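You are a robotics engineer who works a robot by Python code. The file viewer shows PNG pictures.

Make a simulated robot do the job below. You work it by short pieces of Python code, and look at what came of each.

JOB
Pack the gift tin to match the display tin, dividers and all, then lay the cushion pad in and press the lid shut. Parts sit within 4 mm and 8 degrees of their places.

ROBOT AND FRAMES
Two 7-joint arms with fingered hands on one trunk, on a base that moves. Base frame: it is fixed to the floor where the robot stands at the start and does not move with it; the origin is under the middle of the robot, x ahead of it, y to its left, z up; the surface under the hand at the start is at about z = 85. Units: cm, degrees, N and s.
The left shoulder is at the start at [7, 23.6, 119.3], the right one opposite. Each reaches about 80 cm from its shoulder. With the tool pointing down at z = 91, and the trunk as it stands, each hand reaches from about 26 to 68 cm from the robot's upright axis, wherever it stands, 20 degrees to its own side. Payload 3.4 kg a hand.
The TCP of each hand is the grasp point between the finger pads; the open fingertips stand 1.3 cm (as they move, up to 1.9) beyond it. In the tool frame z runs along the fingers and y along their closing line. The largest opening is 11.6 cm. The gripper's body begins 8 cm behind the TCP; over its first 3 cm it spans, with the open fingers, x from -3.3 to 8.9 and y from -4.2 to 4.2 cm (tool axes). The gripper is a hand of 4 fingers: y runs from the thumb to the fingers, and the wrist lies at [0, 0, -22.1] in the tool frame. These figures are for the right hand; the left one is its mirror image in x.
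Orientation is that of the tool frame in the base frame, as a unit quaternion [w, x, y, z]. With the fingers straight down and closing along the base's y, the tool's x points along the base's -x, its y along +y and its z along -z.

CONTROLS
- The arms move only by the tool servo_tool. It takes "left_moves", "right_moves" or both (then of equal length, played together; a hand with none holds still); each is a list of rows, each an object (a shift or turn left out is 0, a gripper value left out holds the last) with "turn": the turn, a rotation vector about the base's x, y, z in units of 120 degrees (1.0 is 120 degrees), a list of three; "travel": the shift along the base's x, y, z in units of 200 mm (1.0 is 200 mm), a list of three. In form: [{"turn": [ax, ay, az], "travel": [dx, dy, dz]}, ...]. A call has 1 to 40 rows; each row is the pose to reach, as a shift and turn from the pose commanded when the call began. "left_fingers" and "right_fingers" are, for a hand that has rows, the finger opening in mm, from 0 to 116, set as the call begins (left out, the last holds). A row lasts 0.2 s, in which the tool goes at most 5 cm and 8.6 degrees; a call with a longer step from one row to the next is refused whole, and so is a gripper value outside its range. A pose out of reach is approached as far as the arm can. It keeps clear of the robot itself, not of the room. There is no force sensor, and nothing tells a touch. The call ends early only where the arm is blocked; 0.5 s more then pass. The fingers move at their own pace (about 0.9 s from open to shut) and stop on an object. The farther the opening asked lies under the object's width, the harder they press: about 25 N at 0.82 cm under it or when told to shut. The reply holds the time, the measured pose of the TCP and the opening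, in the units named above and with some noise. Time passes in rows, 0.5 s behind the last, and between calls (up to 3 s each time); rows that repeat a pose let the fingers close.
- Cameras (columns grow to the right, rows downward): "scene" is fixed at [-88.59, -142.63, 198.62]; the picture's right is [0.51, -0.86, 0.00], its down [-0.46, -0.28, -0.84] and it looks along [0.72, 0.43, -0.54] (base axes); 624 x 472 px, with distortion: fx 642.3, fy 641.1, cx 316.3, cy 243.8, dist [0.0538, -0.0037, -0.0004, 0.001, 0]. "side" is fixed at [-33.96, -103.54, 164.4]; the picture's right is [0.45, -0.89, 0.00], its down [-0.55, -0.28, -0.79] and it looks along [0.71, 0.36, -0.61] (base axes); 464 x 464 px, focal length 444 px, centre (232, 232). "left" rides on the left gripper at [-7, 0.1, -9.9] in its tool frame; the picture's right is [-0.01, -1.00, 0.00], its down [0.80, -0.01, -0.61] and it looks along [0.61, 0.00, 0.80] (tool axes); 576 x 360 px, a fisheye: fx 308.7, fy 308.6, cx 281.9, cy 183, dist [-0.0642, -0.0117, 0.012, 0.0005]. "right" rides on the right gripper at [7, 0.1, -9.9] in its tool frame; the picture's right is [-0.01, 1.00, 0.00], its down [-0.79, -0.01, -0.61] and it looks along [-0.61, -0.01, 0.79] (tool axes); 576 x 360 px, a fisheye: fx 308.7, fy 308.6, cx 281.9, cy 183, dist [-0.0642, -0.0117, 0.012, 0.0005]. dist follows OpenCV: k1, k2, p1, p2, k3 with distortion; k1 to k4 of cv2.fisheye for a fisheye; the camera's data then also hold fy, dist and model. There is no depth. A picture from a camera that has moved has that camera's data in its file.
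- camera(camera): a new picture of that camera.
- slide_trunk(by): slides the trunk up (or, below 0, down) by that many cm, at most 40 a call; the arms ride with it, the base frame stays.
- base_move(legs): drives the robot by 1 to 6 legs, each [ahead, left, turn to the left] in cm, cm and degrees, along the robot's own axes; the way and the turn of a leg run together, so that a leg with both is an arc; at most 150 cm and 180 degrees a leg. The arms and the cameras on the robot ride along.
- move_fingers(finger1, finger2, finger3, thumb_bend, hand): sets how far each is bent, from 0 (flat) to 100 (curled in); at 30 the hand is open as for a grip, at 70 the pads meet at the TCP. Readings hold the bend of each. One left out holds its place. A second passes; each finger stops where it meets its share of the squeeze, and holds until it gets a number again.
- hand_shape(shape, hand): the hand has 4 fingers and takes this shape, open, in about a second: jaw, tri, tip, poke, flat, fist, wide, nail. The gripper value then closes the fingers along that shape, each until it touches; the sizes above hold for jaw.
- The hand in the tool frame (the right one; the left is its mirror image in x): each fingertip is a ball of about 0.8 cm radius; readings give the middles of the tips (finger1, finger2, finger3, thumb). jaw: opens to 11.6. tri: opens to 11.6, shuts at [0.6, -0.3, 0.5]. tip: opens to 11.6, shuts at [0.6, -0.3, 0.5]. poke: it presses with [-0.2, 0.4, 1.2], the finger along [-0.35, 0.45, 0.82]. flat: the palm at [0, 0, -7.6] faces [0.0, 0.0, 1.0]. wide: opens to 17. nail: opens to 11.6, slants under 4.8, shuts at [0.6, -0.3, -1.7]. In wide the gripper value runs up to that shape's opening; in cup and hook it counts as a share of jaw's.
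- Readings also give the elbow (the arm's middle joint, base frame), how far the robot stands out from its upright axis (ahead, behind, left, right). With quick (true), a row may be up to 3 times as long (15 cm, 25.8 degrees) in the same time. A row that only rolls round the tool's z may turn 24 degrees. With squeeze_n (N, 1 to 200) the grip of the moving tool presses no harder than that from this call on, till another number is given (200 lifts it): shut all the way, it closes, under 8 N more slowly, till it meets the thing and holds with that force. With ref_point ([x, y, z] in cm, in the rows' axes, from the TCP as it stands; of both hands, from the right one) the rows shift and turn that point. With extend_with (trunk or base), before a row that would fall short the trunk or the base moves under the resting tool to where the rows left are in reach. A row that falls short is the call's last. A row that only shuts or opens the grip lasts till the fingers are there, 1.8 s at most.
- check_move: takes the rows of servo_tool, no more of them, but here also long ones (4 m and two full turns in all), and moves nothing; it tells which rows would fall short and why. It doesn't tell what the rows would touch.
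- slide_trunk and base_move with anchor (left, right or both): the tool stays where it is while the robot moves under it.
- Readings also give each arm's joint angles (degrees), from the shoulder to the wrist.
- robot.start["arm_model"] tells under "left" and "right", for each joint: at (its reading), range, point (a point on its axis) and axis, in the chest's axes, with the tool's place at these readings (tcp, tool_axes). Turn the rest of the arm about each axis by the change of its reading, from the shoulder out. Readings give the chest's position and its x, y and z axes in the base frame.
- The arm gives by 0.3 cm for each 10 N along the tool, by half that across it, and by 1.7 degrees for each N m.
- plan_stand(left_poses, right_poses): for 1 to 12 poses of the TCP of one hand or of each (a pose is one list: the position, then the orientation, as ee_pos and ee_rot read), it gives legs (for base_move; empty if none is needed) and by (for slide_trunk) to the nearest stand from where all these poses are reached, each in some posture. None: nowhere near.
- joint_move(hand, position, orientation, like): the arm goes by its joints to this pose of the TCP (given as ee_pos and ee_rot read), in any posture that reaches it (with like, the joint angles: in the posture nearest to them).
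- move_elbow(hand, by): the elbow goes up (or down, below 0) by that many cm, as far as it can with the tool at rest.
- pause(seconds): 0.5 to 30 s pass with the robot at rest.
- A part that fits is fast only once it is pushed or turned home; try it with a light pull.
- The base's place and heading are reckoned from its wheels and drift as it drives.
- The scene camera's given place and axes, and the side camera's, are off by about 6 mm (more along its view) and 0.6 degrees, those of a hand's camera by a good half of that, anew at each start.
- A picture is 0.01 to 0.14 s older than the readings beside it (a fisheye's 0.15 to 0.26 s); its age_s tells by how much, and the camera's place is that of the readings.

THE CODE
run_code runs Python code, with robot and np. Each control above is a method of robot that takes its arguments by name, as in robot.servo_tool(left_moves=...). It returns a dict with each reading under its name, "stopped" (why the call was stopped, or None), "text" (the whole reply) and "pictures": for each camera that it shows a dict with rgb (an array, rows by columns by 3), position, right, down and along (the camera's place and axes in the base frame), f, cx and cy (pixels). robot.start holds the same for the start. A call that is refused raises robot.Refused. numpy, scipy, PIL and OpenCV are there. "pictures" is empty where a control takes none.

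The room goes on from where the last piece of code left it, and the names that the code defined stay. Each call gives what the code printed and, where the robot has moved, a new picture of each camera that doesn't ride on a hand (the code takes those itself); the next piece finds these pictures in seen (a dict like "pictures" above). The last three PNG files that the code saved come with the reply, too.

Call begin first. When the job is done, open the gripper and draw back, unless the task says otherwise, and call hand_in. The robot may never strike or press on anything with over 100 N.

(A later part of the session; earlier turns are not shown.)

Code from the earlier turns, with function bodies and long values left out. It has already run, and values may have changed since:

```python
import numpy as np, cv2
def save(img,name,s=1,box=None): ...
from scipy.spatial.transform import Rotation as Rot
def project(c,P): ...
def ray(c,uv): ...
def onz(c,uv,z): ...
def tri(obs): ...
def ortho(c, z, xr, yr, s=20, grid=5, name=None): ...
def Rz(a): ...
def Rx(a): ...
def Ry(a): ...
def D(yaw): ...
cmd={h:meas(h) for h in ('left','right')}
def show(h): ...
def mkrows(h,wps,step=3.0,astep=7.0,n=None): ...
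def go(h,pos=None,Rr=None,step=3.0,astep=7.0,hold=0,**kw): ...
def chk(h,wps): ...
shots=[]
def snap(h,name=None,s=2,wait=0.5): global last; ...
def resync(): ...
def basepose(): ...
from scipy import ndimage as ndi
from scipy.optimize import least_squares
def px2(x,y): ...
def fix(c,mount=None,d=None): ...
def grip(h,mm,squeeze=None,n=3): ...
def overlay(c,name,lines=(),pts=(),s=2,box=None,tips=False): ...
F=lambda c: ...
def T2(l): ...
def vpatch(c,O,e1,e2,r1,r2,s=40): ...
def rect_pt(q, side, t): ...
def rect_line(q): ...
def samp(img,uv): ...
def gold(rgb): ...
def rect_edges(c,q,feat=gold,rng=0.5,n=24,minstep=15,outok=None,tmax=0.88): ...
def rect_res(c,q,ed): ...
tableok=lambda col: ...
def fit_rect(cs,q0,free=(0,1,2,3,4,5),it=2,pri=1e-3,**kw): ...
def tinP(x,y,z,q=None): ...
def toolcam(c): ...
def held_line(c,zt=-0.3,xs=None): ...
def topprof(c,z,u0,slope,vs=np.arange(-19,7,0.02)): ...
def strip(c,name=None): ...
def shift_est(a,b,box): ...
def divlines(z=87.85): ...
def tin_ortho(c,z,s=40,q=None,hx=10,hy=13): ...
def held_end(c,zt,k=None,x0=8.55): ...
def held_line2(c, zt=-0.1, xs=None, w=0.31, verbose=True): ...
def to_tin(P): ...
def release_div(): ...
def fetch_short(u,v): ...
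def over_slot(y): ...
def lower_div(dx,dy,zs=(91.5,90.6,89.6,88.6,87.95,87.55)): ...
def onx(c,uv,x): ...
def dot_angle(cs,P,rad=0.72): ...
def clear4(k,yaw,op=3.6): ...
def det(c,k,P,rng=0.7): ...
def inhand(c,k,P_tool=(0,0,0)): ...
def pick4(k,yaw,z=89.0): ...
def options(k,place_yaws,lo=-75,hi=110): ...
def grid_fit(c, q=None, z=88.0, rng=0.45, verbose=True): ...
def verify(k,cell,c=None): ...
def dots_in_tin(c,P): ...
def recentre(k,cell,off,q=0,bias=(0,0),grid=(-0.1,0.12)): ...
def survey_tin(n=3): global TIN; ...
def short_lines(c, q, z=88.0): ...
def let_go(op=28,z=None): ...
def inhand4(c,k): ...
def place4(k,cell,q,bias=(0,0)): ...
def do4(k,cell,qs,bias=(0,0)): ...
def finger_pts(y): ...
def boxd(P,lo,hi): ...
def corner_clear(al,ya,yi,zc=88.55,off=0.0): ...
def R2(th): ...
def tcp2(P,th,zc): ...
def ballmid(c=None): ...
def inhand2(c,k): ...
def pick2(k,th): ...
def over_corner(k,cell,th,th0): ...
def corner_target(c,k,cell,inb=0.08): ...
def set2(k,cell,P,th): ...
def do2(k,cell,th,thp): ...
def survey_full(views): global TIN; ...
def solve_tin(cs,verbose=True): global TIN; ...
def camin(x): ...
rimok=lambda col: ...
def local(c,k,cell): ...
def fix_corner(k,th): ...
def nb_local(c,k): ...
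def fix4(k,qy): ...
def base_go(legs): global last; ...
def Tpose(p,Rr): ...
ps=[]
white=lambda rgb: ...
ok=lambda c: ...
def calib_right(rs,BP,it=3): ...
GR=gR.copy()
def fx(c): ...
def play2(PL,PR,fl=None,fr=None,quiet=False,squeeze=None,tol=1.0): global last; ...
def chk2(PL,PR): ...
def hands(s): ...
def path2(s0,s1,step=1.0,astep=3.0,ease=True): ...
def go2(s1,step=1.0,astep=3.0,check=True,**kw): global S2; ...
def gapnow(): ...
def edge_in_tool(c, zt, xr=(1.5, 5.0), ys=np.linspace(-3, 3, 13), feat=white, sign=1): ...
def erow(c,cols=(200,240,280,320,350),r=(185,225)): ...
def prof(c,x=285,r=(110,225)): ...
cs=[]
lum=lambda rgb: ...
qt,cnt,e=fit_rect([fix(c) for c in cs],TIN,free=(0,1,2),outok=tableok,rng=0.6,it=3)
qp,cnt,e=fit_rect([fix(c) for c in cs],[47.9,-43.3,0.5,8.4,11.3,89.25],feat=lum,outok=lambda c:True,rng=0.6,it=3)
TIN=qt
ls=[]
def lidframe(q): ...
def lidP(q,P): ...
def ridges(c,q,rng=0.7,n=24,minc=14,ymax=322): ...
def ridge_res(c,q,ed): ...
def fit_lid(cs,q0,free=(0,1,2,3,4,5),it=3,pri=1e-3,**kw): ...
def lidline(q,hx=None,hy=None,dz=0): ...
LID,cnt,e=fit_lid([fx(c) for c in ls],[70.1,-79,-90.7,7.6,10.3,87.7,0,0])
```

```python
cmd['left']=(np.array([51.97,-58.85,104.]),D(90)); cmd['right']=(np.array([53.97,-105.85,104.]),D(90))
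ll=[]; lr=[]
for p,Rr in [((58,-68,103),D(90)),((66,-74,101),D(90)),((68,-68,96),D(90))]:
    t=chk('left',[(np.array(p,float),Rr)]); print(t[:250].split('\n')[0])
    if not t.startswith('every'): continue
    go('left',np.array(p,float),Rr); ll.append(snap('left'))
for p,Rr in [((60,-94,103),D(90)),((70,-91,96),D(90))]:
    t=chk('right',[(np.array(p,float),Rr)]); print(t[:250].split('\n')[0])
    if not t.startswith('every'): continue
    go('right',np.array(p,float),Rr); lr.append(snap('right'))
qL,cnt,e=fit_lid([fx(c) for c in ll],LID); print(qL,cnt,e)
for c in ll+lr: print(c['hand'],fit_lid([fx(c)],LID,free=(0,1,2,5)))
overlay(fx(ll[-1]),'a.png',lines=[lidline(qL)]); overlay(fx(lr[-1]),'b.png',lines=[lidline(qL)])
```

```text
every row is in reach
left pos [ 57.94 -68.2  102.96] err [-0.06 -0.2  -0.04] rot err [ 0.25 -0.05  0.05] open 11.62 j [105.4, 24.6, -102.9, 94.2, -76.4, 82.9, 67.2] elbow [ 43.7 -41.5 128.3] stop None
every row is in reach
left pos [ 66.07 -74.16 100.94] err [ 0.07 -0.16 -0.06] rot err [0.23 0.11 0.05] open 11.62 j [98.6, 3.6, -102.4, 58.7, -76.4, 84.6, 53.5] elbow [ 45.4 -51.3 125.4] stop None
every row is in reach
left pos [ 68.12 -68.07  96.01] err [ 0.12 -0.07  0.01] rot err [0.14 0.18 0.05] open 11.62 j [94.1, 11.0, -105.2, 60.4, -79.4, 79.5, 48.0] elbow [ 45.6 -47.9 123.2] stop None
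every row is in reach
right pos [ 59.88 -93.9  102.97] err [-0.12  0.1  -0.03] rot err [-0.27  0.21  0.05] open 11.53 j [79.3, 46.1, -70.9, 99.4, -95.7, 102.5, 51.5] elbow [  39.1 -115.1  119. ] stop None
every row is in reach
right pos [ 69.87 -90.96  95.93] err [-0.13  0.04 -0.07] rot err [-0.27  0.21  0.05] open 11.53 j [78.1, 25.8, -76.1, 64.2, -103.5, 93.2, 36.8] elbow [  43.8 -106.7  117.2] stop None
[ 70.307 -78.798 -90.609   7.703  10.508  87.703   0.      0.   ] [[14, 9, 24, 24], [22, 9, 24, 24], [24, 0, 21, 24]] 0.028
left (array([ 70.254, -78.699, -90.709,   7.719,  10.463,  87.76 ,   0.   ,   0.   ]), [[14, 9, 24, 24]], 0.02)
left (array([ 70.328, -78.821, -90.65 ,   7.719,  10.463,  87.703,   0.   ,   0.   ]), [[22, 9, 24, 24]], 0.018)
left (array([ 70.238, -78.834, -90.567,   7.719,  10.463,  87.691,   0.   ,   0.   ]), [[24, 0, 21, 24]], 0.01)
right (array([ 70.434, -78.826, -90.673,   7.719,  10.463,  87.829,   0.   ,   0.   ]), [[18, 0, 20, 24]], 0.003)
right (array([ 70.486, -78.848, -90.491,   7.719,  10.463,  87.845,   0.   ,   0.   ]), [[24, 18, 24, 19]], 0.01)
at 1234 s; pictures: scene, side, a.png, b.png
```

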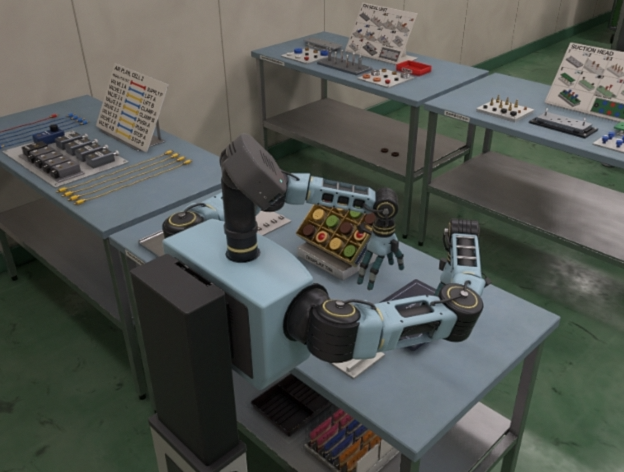

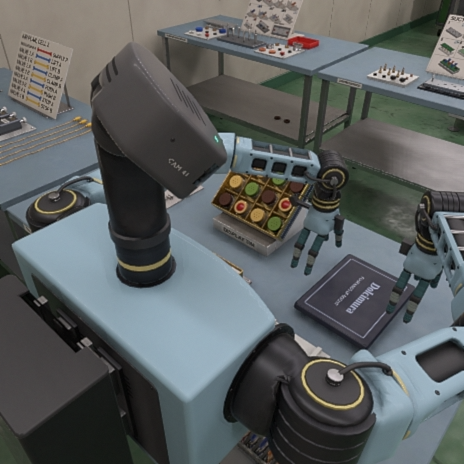

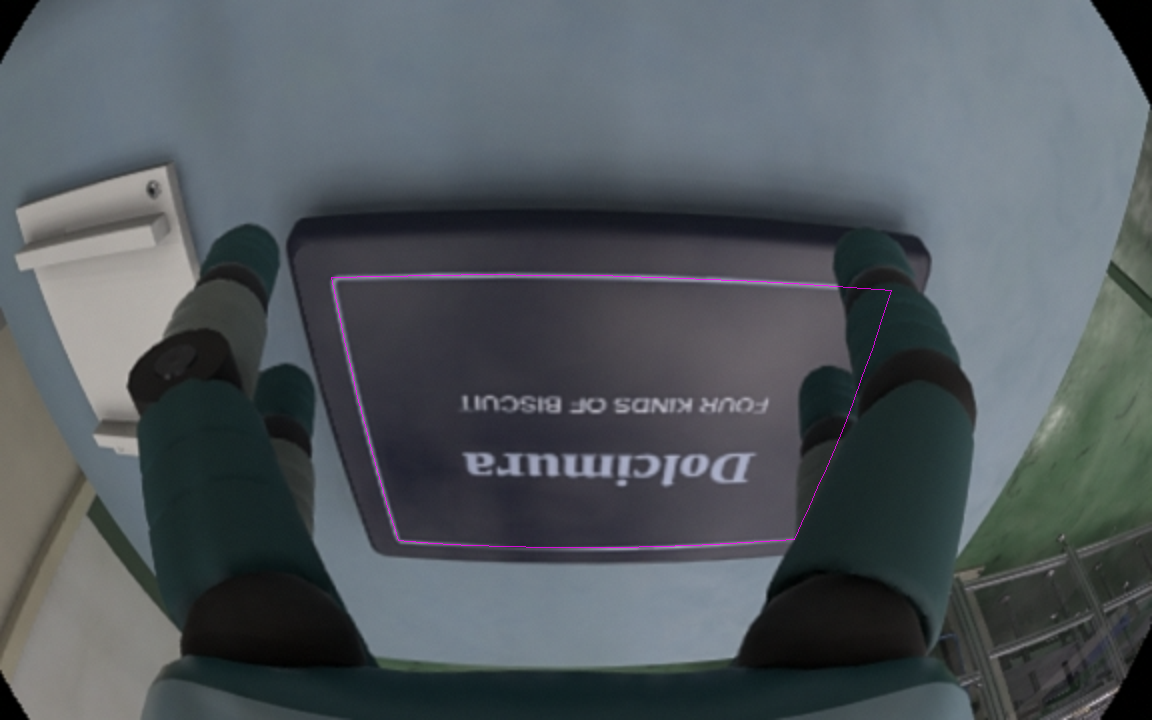

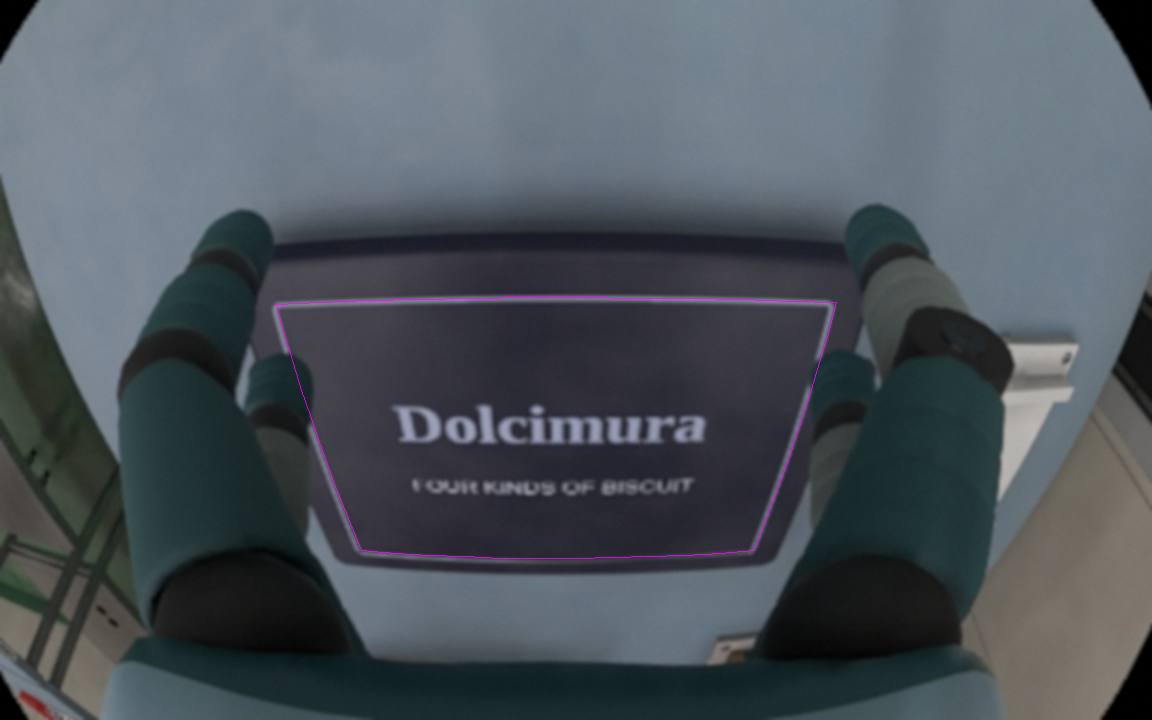

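```python
LID=qL.copy()
dark=lambda rgb: 255-rgb[...,1].astype(float)
allc=ll+ps+lr+ls
def lid_sil(c,q,hx=9.35,hy=12.3):
    qq=np.array([q[0],q[1],q[2],hx,hy,q[5]]); 
    ed=rect_edges(c,qq,feat=dark,rng=1.2,outok=lambda col:col[2]>col[0]+8 and col[1]>70,tmax=0.8)
    p,Rr=lidframe(q); o=Rr.inv().apply(np.asarray(c['position'])-p); out=[]
    for s in range(4):
        e=[a[1] for a in ed if a[0]==s]
        if len(e)<6: continue
        d=Rr.inv().apply(ray(c,np.array(e))); ax=s%2; sg=1 if s<2 else -1
        l=o+d*(-o[2]/d[:,2])[:,None]; x=np.median(sg*l[:,ax]); slope=(x-sg*o[ax])/o[2]
        out.append((s,len(e),round(x,2),round(slope,2)))
    return out
for c in ll+lr+ls:
    q,_,_=fit_lid([fx(c)],LID if c in ll+lr or False else LID,free=(0,1,2,5)) if True else None
    print(c['hand'],q[:3],q[5],lid_sil(fx(c),q))
```

```text
left [ 70.296 -78.721 -90.601] 87.690446209377 [(0, 16, np.float64(9.17), np.float64(1.05)), (1, 15, np.float64(12.11), np.float64(0.96)), (2, 13, np.float64(10.02), np.float64(-0.3)), (3, 16, np.float64(12.44), np.float64(0.0))]
Traceback (most recent call last):
  File "code109", line 16, in <module>
    q,_,_=fit_lid([fx(c)],LID if c in ll+lr or False else LID,free=(0,1,2,5)) if True else None
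                                 ^^^^^^^^^^
ValueError: The truth value of an array with more than one element is ambiguous. Use a.any() or a.all()
at 1234 s; pictures: none, as the robot has not moved
```

```python
rows=[]
for c in ll+lr+ls+ps[1:3]:
    q,cnt,_=fit_lid([fx(c)],LID,free=(0,1,2,5))
    r=lid_sil(fx(c),q); print(c['hand'],np.round(q[[0,1,2,5]],2),[(a[0],a[1],float(a[2]),float(a[3])) for a in r]); rows+=r
save(ll[-1]['rgb'],'a.png',6,box=(130,90,290,170))
```

```text
left [ 70.3  -78.72 -90.6   87.69] [(0, 16, 9.17, 1.05), (1, 15, 12.11, 0.96), (2, 13, 10.02, -0.3), (3, 16, 12.44, 0.0)]
left [ 70.35 -78.83 -90.59  87.67] [(0, 23, 9.18, 0.9), (1, 14, 12.15, 0.7), (2, 24, 9.72, -0.09), (3, 24, 12.23, 0.34)]
left [ 70.3  -78.8  -90.56  87.73] [(0, 24, 9.12, 1.46), (3, 22, 12.17, 0.53)]
right [ 70.48 -78.87 -90.66  87.88] [(0, 19, 10.22, -0.46), (2, 21, 9.1, 1.23), (3, 24, 12.32, 0.08)]
right [ 70.49 -78.82 -90.44  87.8 ] [(1, 9, 12.16, 0.7), (2, 24, 9.07, 1.53), (3, 11, 12.09, 0.64)]
right [ 70.44 -78.92 -90.81  87.55] [(0, 24, 10.07, -0.31), (1, 14, 12.03, 1.08), (2, 14, 9.11, 1.1), (3, 12, 12.54, -0.07)]
right [ 70.43 -78.91 -90.79  87.67] [(0, 15, 10.2, -0.42), (2, 24, 9.02, 1.29), (3, 24, 12.22, 0.36)]
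right [ 70.4  -79.03 -90.83  87.5 ] [(1, 18, 12.15, 0.68), (2, 24, 9.25, 0.69), (3, 22, 12.25, 0.32)]
right [ 70.37 -78.87 -90.67  87.53] [(0, 24, 9.4, 0.34), (1, 24, 12.16, 1.11), (2, 24, 9.35, 0.42), (3, 24, 12.59, -0.09)]
left [ 70.36 -78.9  -90.48  87.69] [(1, 24, 12.04, 1.34), (2, 18, 10.01, -0.29)]
left [ 70.41 -78.95 -90.48  87.67] [(0, 9, 9.18, 0.78), (1, 24, 12.03, 1.44), (2, 24, 9.56, -0.01)]
at 1234 s; pictures: a.png
```

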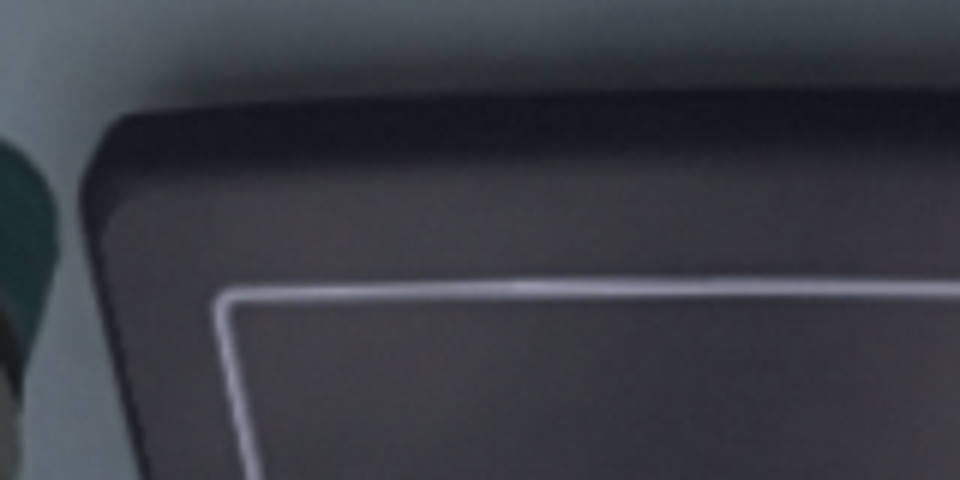

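```python
GR[0]=-0.11; GR[2]=-0.22
S2=np.array([70.3,-78.8,94,-0.6,10.2,0,0])
L,Rr_=hands(S2); play2(mkrows('left',[L],n=4),mkrows('right',[Rr_],n=4),fl=100,fr=100)
print(chk2(*path2(S2,[70.3,-78.8,86.7,-0.6,9.2,0,0])))
for s in ([60,-77,94,20,10.2,0,0],[46.3,-75,94,45,10.2,0,0]):
    go2(s,step=2.5,astep=5)
for yw in (60,75,90): print(yw,chk2(*path2(S2,[46.3,-75,87,yw,10.2,0,0])))
cl=snap('left','a.png'); cr=snap('right','b.png',wait=0)
```

```text
left pos [ 70.51 -65.87  94.43] err [ 0.08  0.03 -0.05] rot err [0.07 0.09 0.23] open 10.0 j [91.3, 9.3, -105.3, 51.3, -79.5, 79.1, 40.4] elbow [ 45.6 -48.6 121.9] stop None
right pos [ 70.3  -91.79  94.72] err [0.03 0.09 0.02] rot err [-0.2   0.3  -0.09] open 10.02 j [77.1, 25.8, -76.5, 62.5, -104.0, 91.6, 35.6] elbow [  43.7 -107.   116.9] stop None
every row is in reach
left pos [ 55.59 -64.89  94.48] err [ 0.   -0.02  0.  ] rot err [0.   0.26 0.11] open 10.0 j [99.8, 30.8, -110.8, 103.5, -85.2, 72.8, 90.6] elbow [ 43.3 -38.2 125.4] stop None
right pos [ 64.42 -89.04  94.65] err [-0.1   0.27 -0.05] rot err [-0.05  0.15 -0.22] open 10.02 j [74.7, 33.0, -77.7, 83.1, -103.4, 92.2, 28.8] elbow [  42.1 -109.9  116.5] stop None
left pos [ 37.2  -65.93  94.55] err [ 0.02 -0.05  0.07] rot err [-0. -0. -0.] open 10.0 j [104.4, 32.4, -113.8, 140.6, -94.7, 70.4, 151.4] elbow [ 42.2 -37.6 127.1] stop None
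right pos [ 55.62 -84.21  94.65] err [ 0.09  0.09 -0.05] rot err [-0.22  0.06 -0.26] open 10.02 j [73.8, 35.7, -80.7, 105.1, -103.0, 93.3, 23.1] elbow [  41.3 -111.1  116.1] stop None
60 every row is in reach
75 every row is in reach
90 left hand would fall short: row 9, 10, 11, 12 (row 9: joint 6, 7 at its end (1 is at the shoulder); short by 1.2 cm and 4.0 degrees; another posture of the arm reaches the last pose; with extend_with the robot looks for a place from which the rows are in reach)
at 1241 s; pictures: scene, side, a.png, b.png
```

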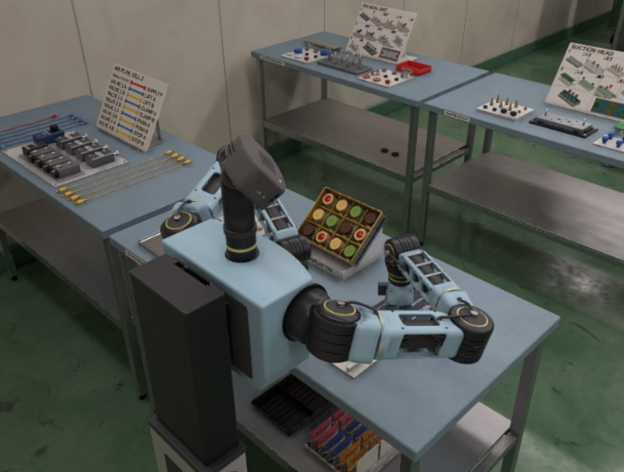

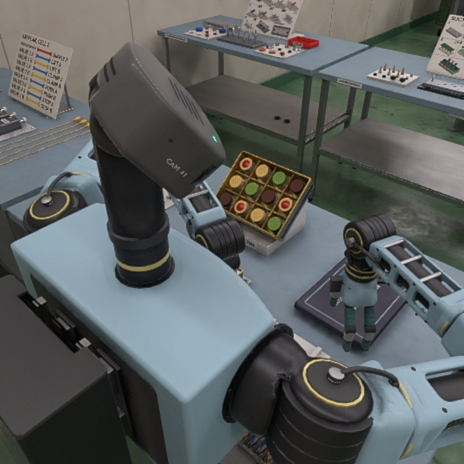

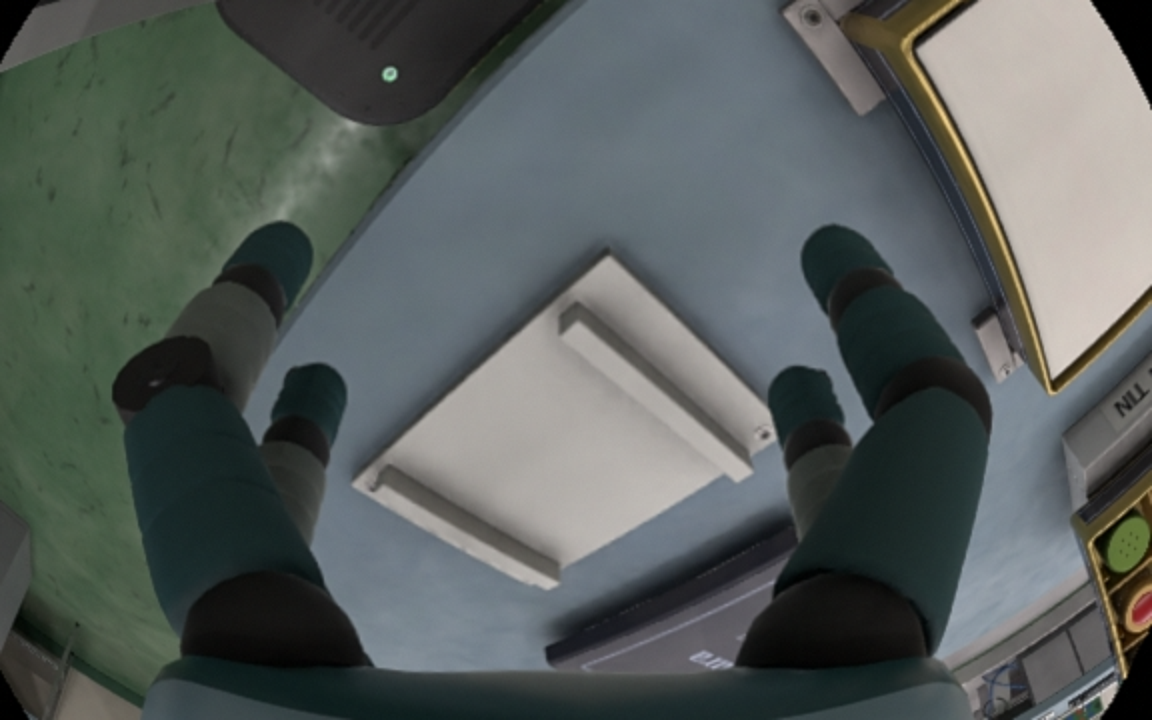

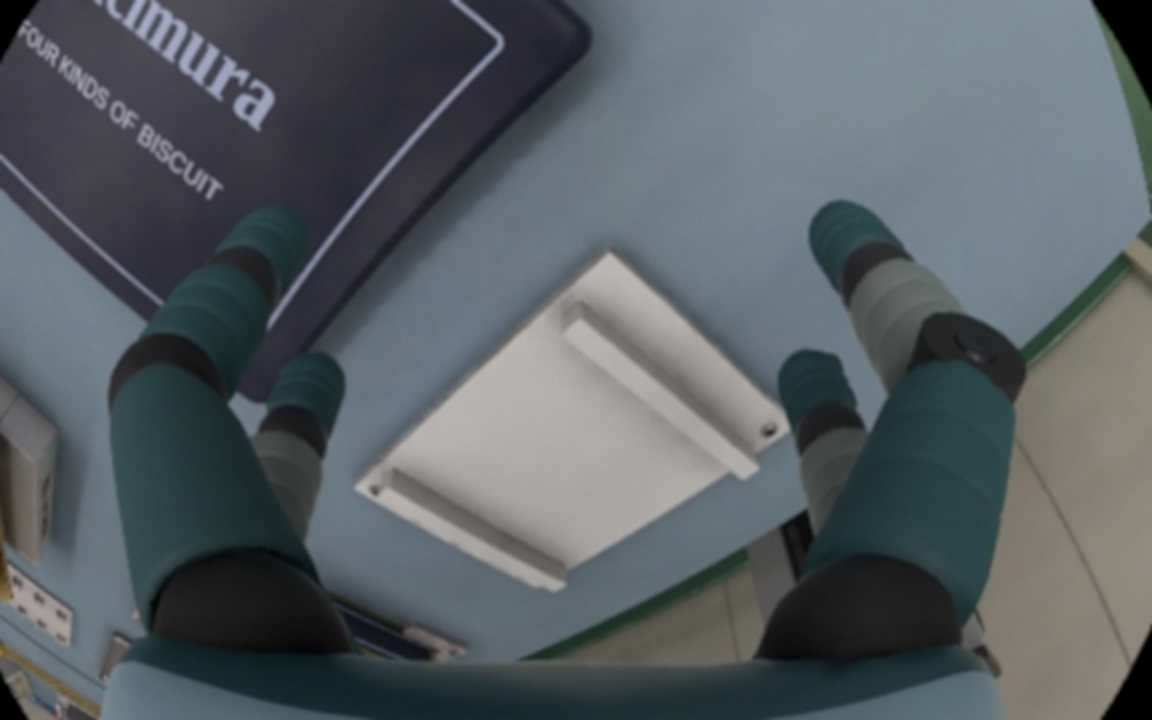

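```python
st=np.array([onz(fx(cl),np.array(px2(*p)),87.2) for p in [(558,338),(738,482),(545,588),(378,492)]]); print(st, st.mean(0))
go2([55,-76,94,60,10.2,0,0],step=2.5,astep=5)
go2([70.3,-78.8,94,-0.6,10.2,0,0],step=2.5,astep=5,quiet=True)
go2([70.3,-78.8,86.75,-0.6,10.2,0,0],step=1.5)
cl=snap('left'); cr=snap('right',wait=0)
for c in (cl,cr): print(fit_lid([fx(c)],LID,free=(0,1,2),pri=0.05))
overlay(fx(cl),'a.png',lines=[lidline(LID),lidline(LID,9.55,12.45,-1.5)]); overlay(fx(cr),'b.png',lines=[lidline(LID),lidline(LID,9.55,12.45,-1.5)])
```

```text
[[ 40.715 -69.37   87.2  ]
 [ 51.608 -69.141  87.2  ]
 [ 51.448 -81.092  87.2  ]
 [ 40.897 -80.974  87.2  ]] [ 46.167 -75.144  87.2  ]
left pos [ 43.72 -69.6   94.53] err [-0.11 -0.05  0.05] rot err [0.47 0.05 0.08] open 10.0 j [101.8, 25.6, -110.4, 123.6, -89.4, 71.9, 156.0] elbow [ 43.8 -40.6 126.4] stop None
right pos [ 66.28 -82.47  94.77] err [0.   0.16 0.07] rot err [-0.24 -0.08 -0.18] open 10.02 j [78.3, 19.8, -81.2, 71.3, -102.3, 91.0, -9.3] elbow [  44.8 -103.9  117.1] stop None
left pos [ 70.58 -66.07  87.26] err [ 0.14 -0.17  0.03] rot err [ 0.09 -0.07  0.07] open 10.0 j [83.0, 5.9, -106.0, 44.4, -83.1, 73.1, 37.9] elbow [ 45.3 -50.  117.8] stop None
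right pos [ 70.16 -91.78  87.44] err [-0.11  0.11 -0.01] rot err [-0.27  0.21  0.07] open 10.02 j [71.6, 23.5, -79.9, 57.0, -105.7, 83.1, 33.6] elbow [  43.3 -105.7  114.4] stop None
(array([ 70.307, -78.741, -90.278,   7.703,  10.508,  87.703,   0.   ,   0.   ]), [[0, 0, 16, 0]], 0.001)
(array([ 70.307, -78.853, -90.542,   7.703,  10.508,  87.703,   0.   ,   0.   ]), [[16, 0, 0, 0]], 0.0)
at 1250 s; pictures: scene, side, a.png, b.png
```

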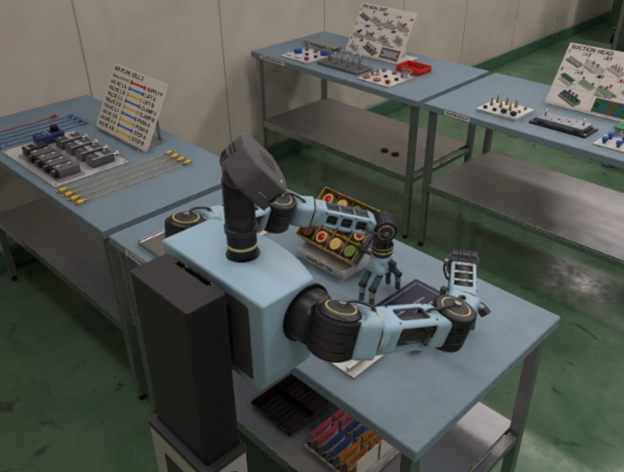

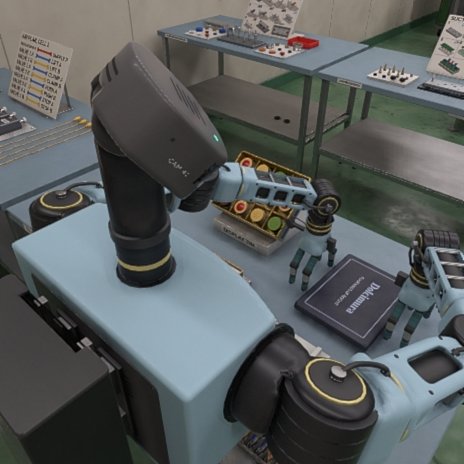

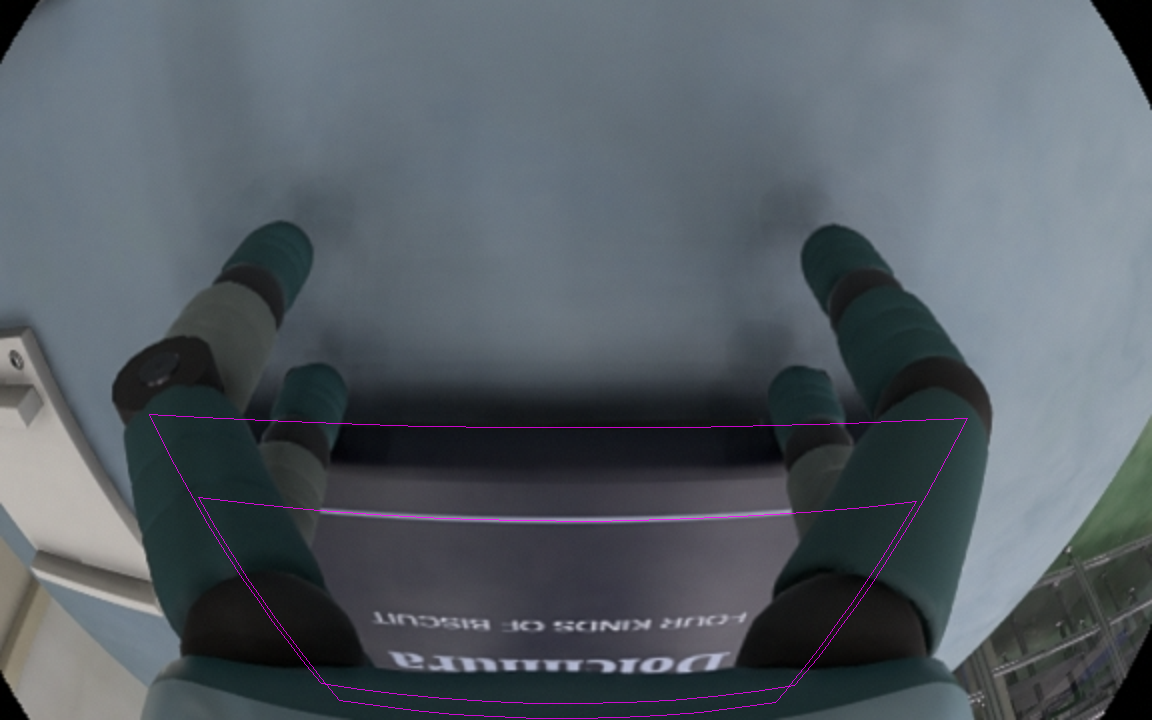

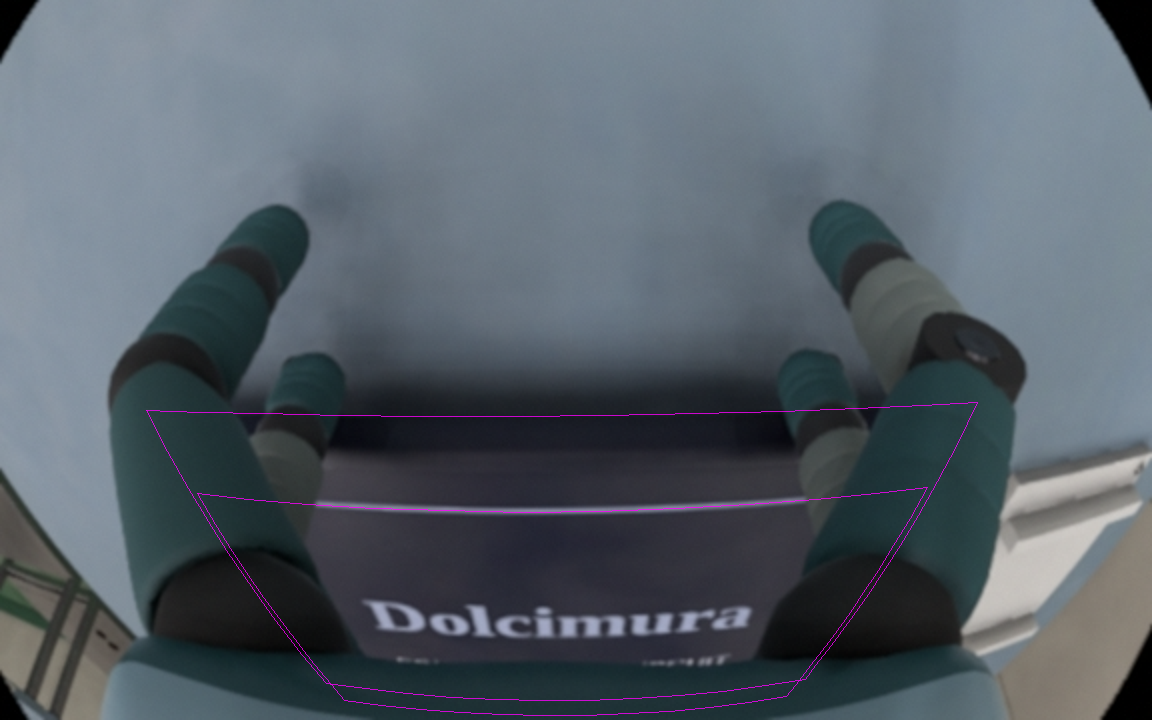

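```python
def line_tool(c,zt=-0.5,xr=(3.2,6.0),ys=np.linspace(-3.5,3.5,15)):
    tc=toolcam(c); sg=1 if c['hand']=='left' else -1; img=ndi.spline_filter(c['rgb'][...,2].astype(float)); xs=np.arange(*xr,0.01); out=[]
    for y in ys:
        P=np.array([[sg*xs,np.full_like(xs,y+d),np.full_like(xs,zt)] for d in(-0.2,0,0.2)]).transpose(2,0,1)
        pr=ndi.gaussian_filter1d(samp(img,project(tc,P)).mean(1),5); out.append(xs[np.argmax(pr)])
    k=np.polyfit(ys,out,1); return float(round(k[1],3)),float(round(np.degrees(k[0]),2))
def look2(wait=0.5):
    global cl,cr
    cl=snap('left',wait=wait); cr=snap('right',wait=0); return line_tool(cl),line_tool(cr)
for g in (9.8,9.6,9.45,9.3,9.1):
    go2([70.3,-78.8,86.75,-0.6,g,0,0],step=0.1,check=False,quiet=True); a=look2(); print(g,a,round(a[0][0]+a[1][0],2))
go2([70.3,-78.8,87.9,-0.6,9.1,0,0],step=0.3,check=False)
for i in range(3): print(look2(1.0))
save(cl['rgb'],'a.png',2); save(cr['rgb'],'b.png',2)
```

```text
9.8 ((4.795, 0.37), (4.725, -0.18)) 9.52
9.6 ((4.625, 0.28), (4.477, -0.15)) 9.1
9.45 ((4.48, 0.52), (4.361, 0.04)) 8.84
9.3 ((4.414, 0.24), (4.251, -0.18)) 8.66
9.1 ((4.397, 0.09), (4.211, -0.13)) 8.61
left pos [ 70.59 -66.85  88.31] err [ 0.16  0.15 -0.07] rot err [ 0.34 -0.12  0.07] open 9.97 j [83.9, 4.7, -105.6, 43.8, -83.0, 74.5, 38.6] elbow [ 45.4 -50.7 118.5] stop None
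right pos [ 70.32 -90.95  88.62] err [ 0.03 -0.17  0.02] rot err [-0.34  0.12 -0.18] open 9.99 j [72.7, 22.6, -79.7, 57.4, -105.6, 84.5, 34.8] elbow [  43.2 -105.4  114.5] stop None
((4.359, 0.19), (4.206, -0.09))
((4.345, 0.43), (4.157, 0.14))
((4.316, 0.11), (4.187, -0.18))
at 1262 s; pictures: scene, side, a.png, b.png
```

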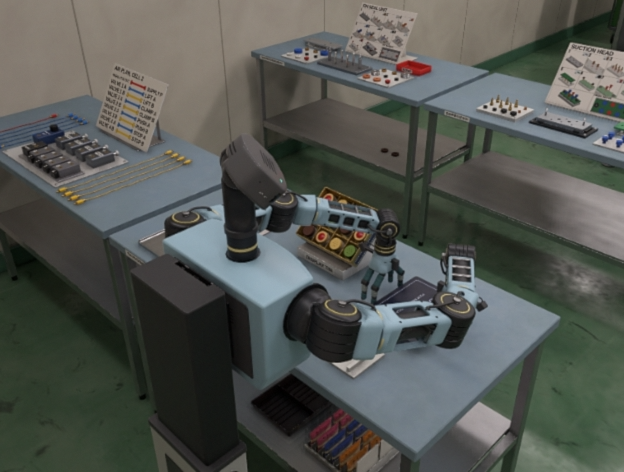

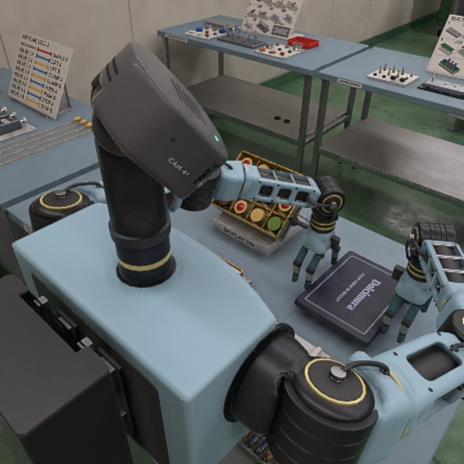

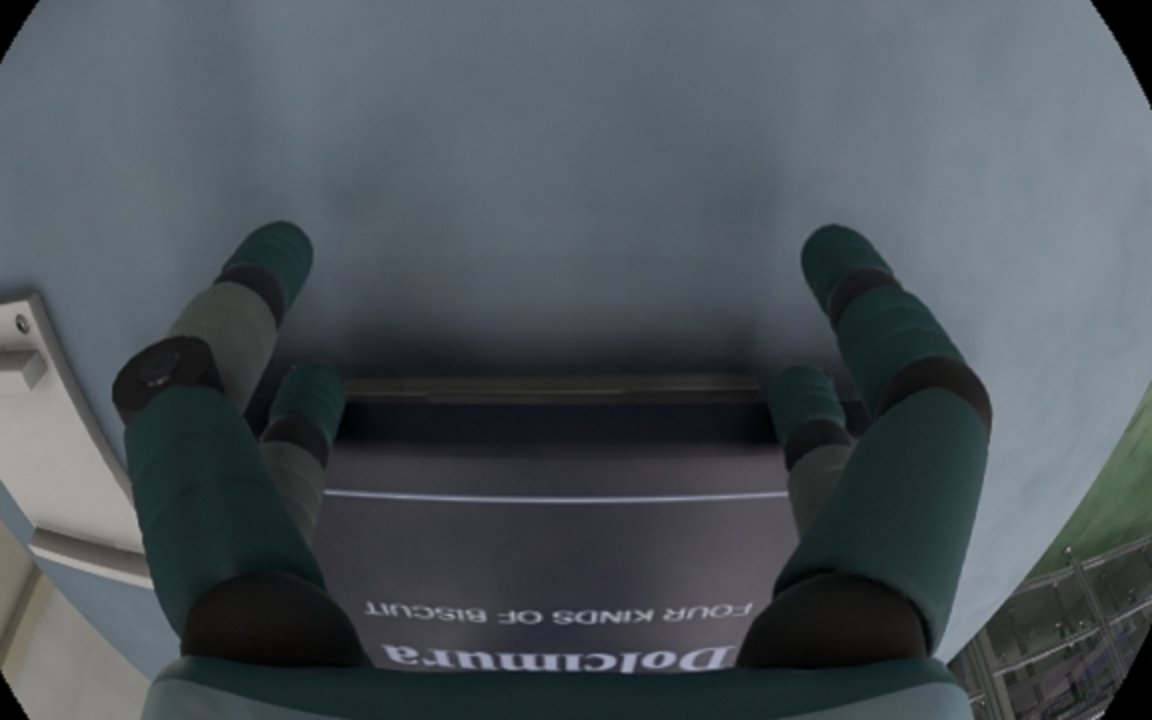

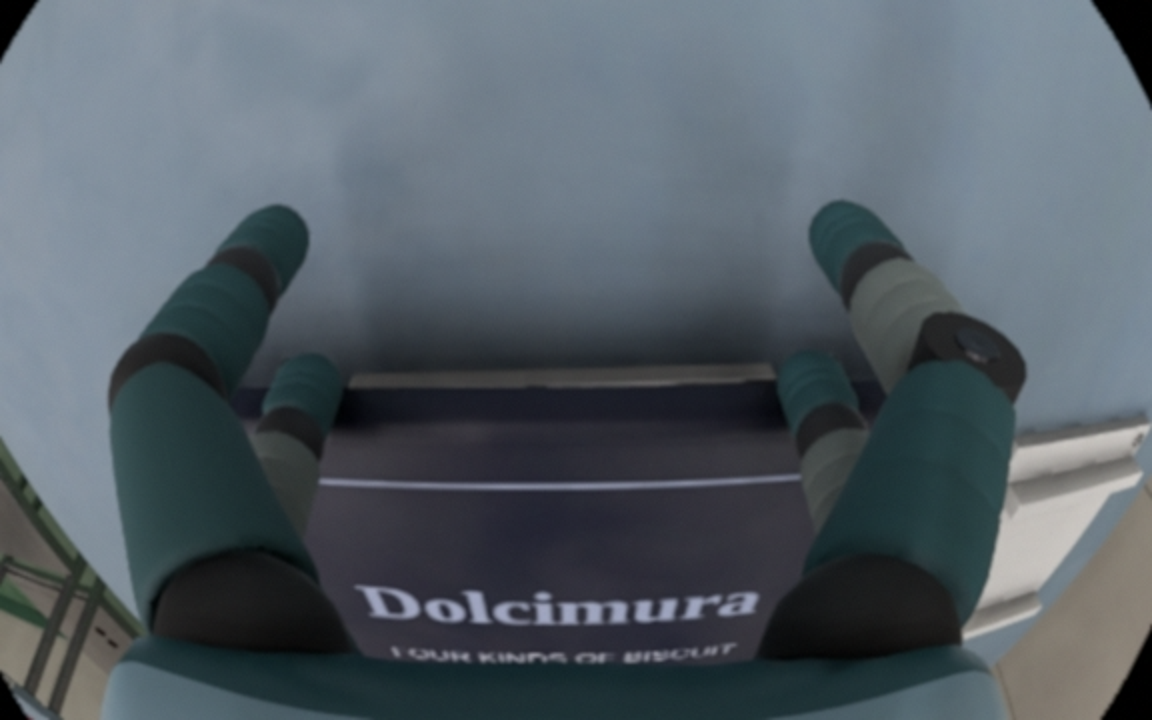

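```python
go2([70.3,-78.8,90.0,-0.6,9.08,0,0],step=0.7,check=False,quiet=True)
a=look2(); print(a); assert a[0][0]>4.1 and a[1][0]>3.95
go2([62,-77.4,90.0,30,9.08,0,0],step=1.3,astep=3.5)
a=look2(); print(a); assert a[0][0]>4.05 and a[1][0]>3.9
go2([55,-76,90.0,60,9.08,0,0],step=1.3,astep=3.5)
a=look2(); print(a)
save(cl['rgb'],'a.png',2); save(cr['rgb'],'b.png',2)
```

```text
((4.357, 0.42), (4.219, 0.08))
left pos [ 56.05 -67.02  90.4 ] err [-0.06  0.18 -0.08] rot err [ 0.49  0.29 -0.05] open 10.0 j [92.6, 25.6, -109.5, 97.8, -90.3, 72.0, 101.9] elbow [ 44.  -41.  122.4] stop None
right pos [ 67.98 -87.97  90.67] err [-0.02 -0.19 -0.03] rot err [-0.53  0.22 -0.14] open 9.95 j [74.6, 24.0, -81.3, 67.0, -104.2, 87.0, 12.4] elbow [  43.8 -106.1  115.4] stop None
((4.305, 0.35), (4.179, -0.06))
left pos [ 44.53 -70.09  90.44] err [-0.27  0.02 -0.04] rot err [ 0.23 -0.03 -0.03] open 9.94 j [96.0, 23.2, -113.5, 119.3, -95.8, 69.2, 156.0] elbow [ 44.3 -41.9 124.1] stop None
right pos [ 65.5  -82.03  90.8 ] err [0.19 0.04 0.1 ] rot err [-0.29 -0.42 -0.03] open 10.02 j [74.9, 19.7, -84.0, 71.9, -104.5, 86.2, -8.0] elbow [  44.1 -103.8  115.6] stop None
((4.318, 0.25), (4.207, -0.11))
at 1272 s; pictures: scene, side, a.png, b.png
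```

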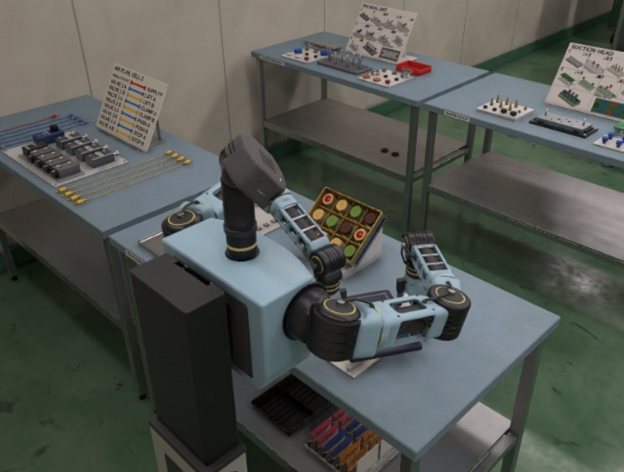

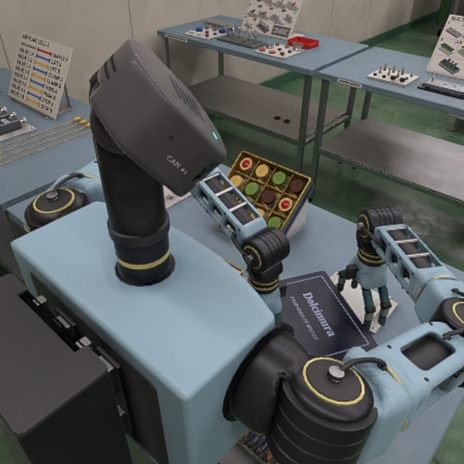

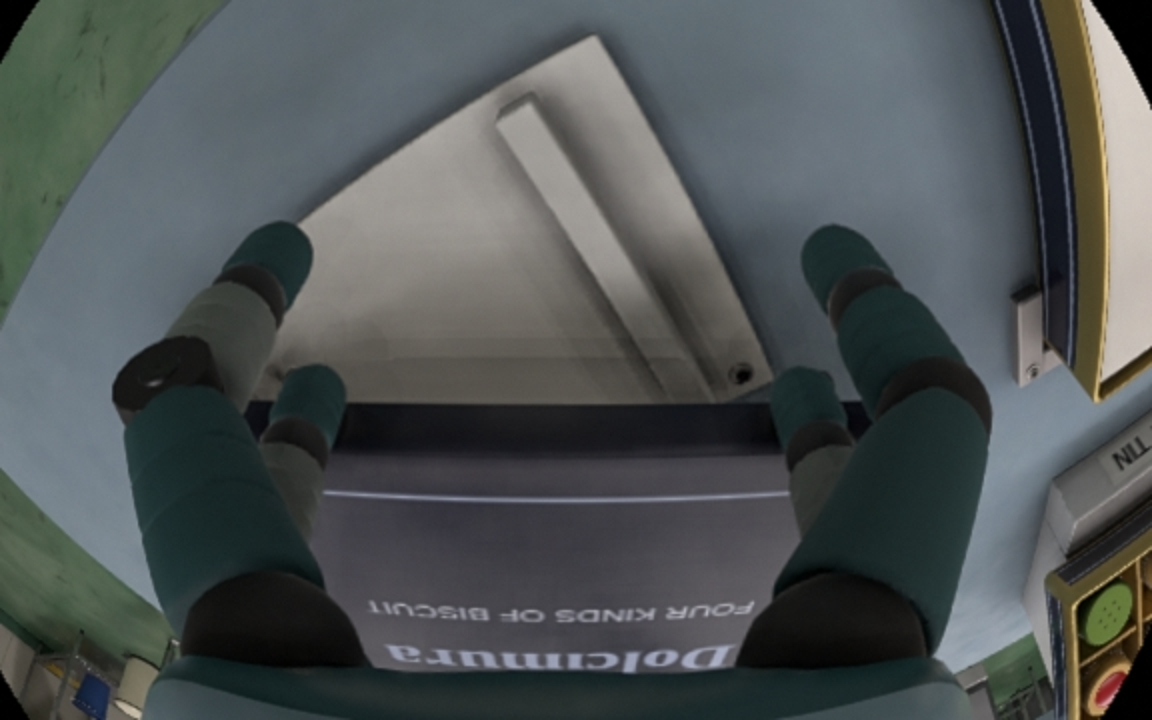

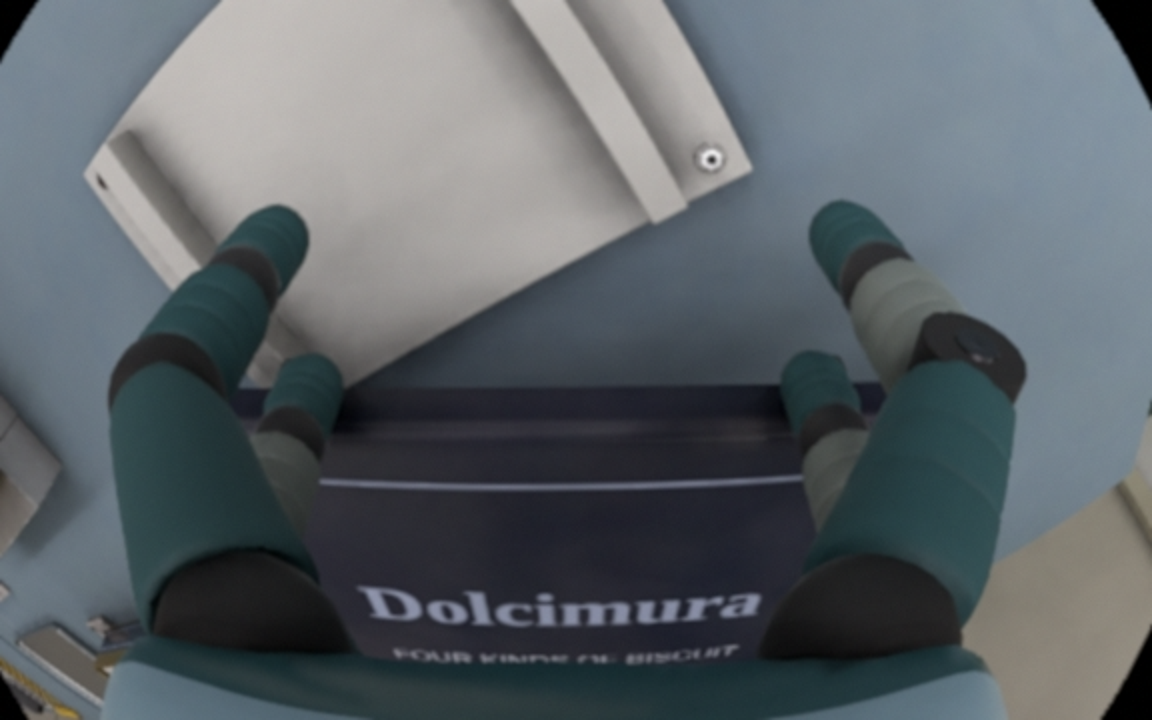

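```python
for z in (85.5,85.8):
    print('lid stand plate',z,[np.round(onz(fx(cr),np.array(px2(*p)),z),1) for p in [(752,170),(84,174),(345,390),(711,158)]])
print('rail end',[np.round(onz(fx(cr),np.array(px2(*p)),87.4),1) for p in [(652,223),(687,207)]])
# plate height of pad stand: triangulate its screw and corner
c_prev=[s for s in shots if s.get('hand')=='left' and abs(s['cmd'][0][0]-37.18)<0.3][-1]
print(tri([(fx(cl),px2(597,36)),(fx(c_prev),px2(610,251))]))
print(tri([(fx(cl),px2(742,375)),(fx(c_prev),px2(765,434))]))
print(tri([(fx(cl),px2(497,121)),(fx(c_prev),px2(558,338))]))
for s in ([46.3,-77.8,86.6,70,9.08,0,0],[45.5,-77.5,86.6,65,9.08,0,0],[45.5,-77.5,86.6,75,9.08,0,0]):
    print(s,chk2(*path2(S2,s)))
```

```text
lid stand plate 85.5 [array([ 64. , -87.1,  85.5]), array([ 75.9, -69.9,  85.5]), array([ 63.8, -72.7,  85.5]), array([ 64.8, -86.2,  85.5])]
lid stand plate 85.8 [array([ 64.2, -87.1,  85.8]), array([ 75.8, -70.3,  85.8]), array([ 63.9, -73. ,  85.8]), array([ 65. , -86.2,  85.8])]
rail end [array([ 64.8, -84.2,  87.4]), array([ 64.7, -85.1,  87.4])]
(array([ 40.588, -66.559,  84.636]), [array([-0.7, -0.2]), array([0.5, 0. ])])
(array([ 52.104, -67.359,  85.186]), [array([-0.7, -0.7]), array([0.5, 0.4])])
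(array([ 40.999, -69.563,  86.699]), [array([-1.4, -0.2]), array([ 1. , -0.1])])
[46.3, -77.8, 86.6, 70, 9.08, 0, 0] every row is in reach
[45.5, -77.5, 86.6, 65, 9.08, 0, 0] every row is in reach
[45.5, -77.5, 86.6, 75, 9.08, 0, 0] every row is in reach
at 1272 s; pictures: scene, side
```

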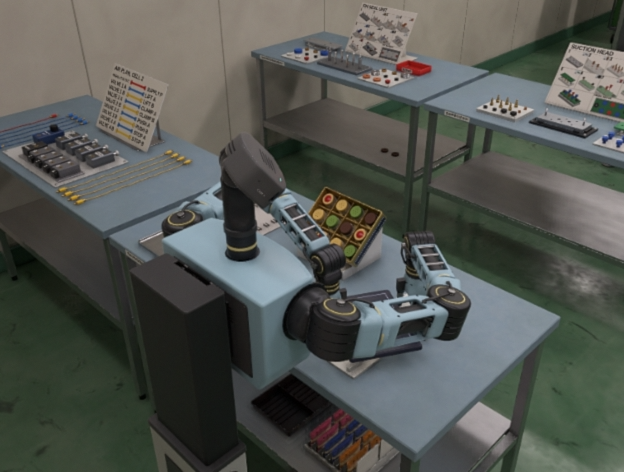

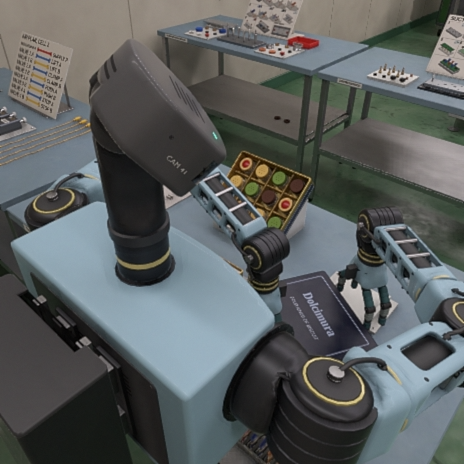

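```python
go2([45.2,-77.3,89.6,65,9.08,0,0],step=1.0,astep=3)
a=look2(); print(a); assert a[0][0]>4.05 and a[1][0]>3.9
go2([45.2,-77.3,87.3,65,9.08,0,0],step=0.6,check=False)
print(look2())
for z in (86.9,86.7,86.5):
    go2([45.2,-77.3,z,65,9.08,0,0],step=0.2,check=False,quiet=True); a=look2(); print(z,a)
    if a[0][0]+a[1][0]>8.72: break
show('left'); show('right')
save(cl['rgb'],'a.png',2); save(cr['rgb'],'b.png',2)
```

```text
left pos [ 34.37 -72.36  90.08] err [-0.15 -0.04  0.  ] rot err [0.4  0.65 0.01] open 10.03 j [59.4, 21.3, -90.6, 131.4, -118.9, 99.8, 172.7] elbow [ 41.1 -43.2 108.8] stop None
right pos [ 56.1  -82.39  90.32] err [0.11 0.07 0.02] rot err [-0.04 -0.46  0.01] open 9.96 j [72.0, 31.8, -85.6, 100.2, -106.5, 87.5, 3.1] elbow [  42.  -109.5  114.8] stop None
((4.184, -0.27), (4.161, -0.26))
left pos [ 34.33 -72.37  87.89] err [-0.19 -0.05  0.11] rot err [0.05 0.57 0.01] open 10.02 j [57.7, 22.1, -93.4, 129.6, -122.7, 97.0, 171.5] elbow [ 40.3 -42.5 108. ] stop None
right pos [ 56.02 -82.36  88.06] err [0.04 0.11 0.06] rot err [-0.13 -0.22  0.01] open 9.99 j [70.0, 31.2, -87.0, 98.4, -108.5, 85.1, 2.6] elbow [  41.8 -109.   113.8] stop None
((4.218, -0.2), (4.151, -0.09))
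86.9 ((4.213, -0.1), (4.145, 0.11))
86.7 ((4.237, -0.16), (4.133, -0.05))
86.5 ((4.435, 0.05), (4.254, 0.09))
left pos [ 34.21 -72.34  87.01] err [-0.31 -0.02  0.03] rot err [0.01 0.11 0.01] open 9.95 j [57.1, 22.2, -94.3, 129.0, -124.1, 96.2, 171.1] elbow [ 40.4 -42.5 107.5] stop None
right pos [ 56.06 -82.3   87.37] err [0.08 0.16 0.17] rot err [-0.12 -0.1   0.01] open 9.92 j [69.4, 30.8, -87.4, 97.5, -109.0, 84.3, 2.2] elbow [  41.5 -108.8  113.4] stop None
at 1283 s; pictures: scene, side, a.png, b.png
```

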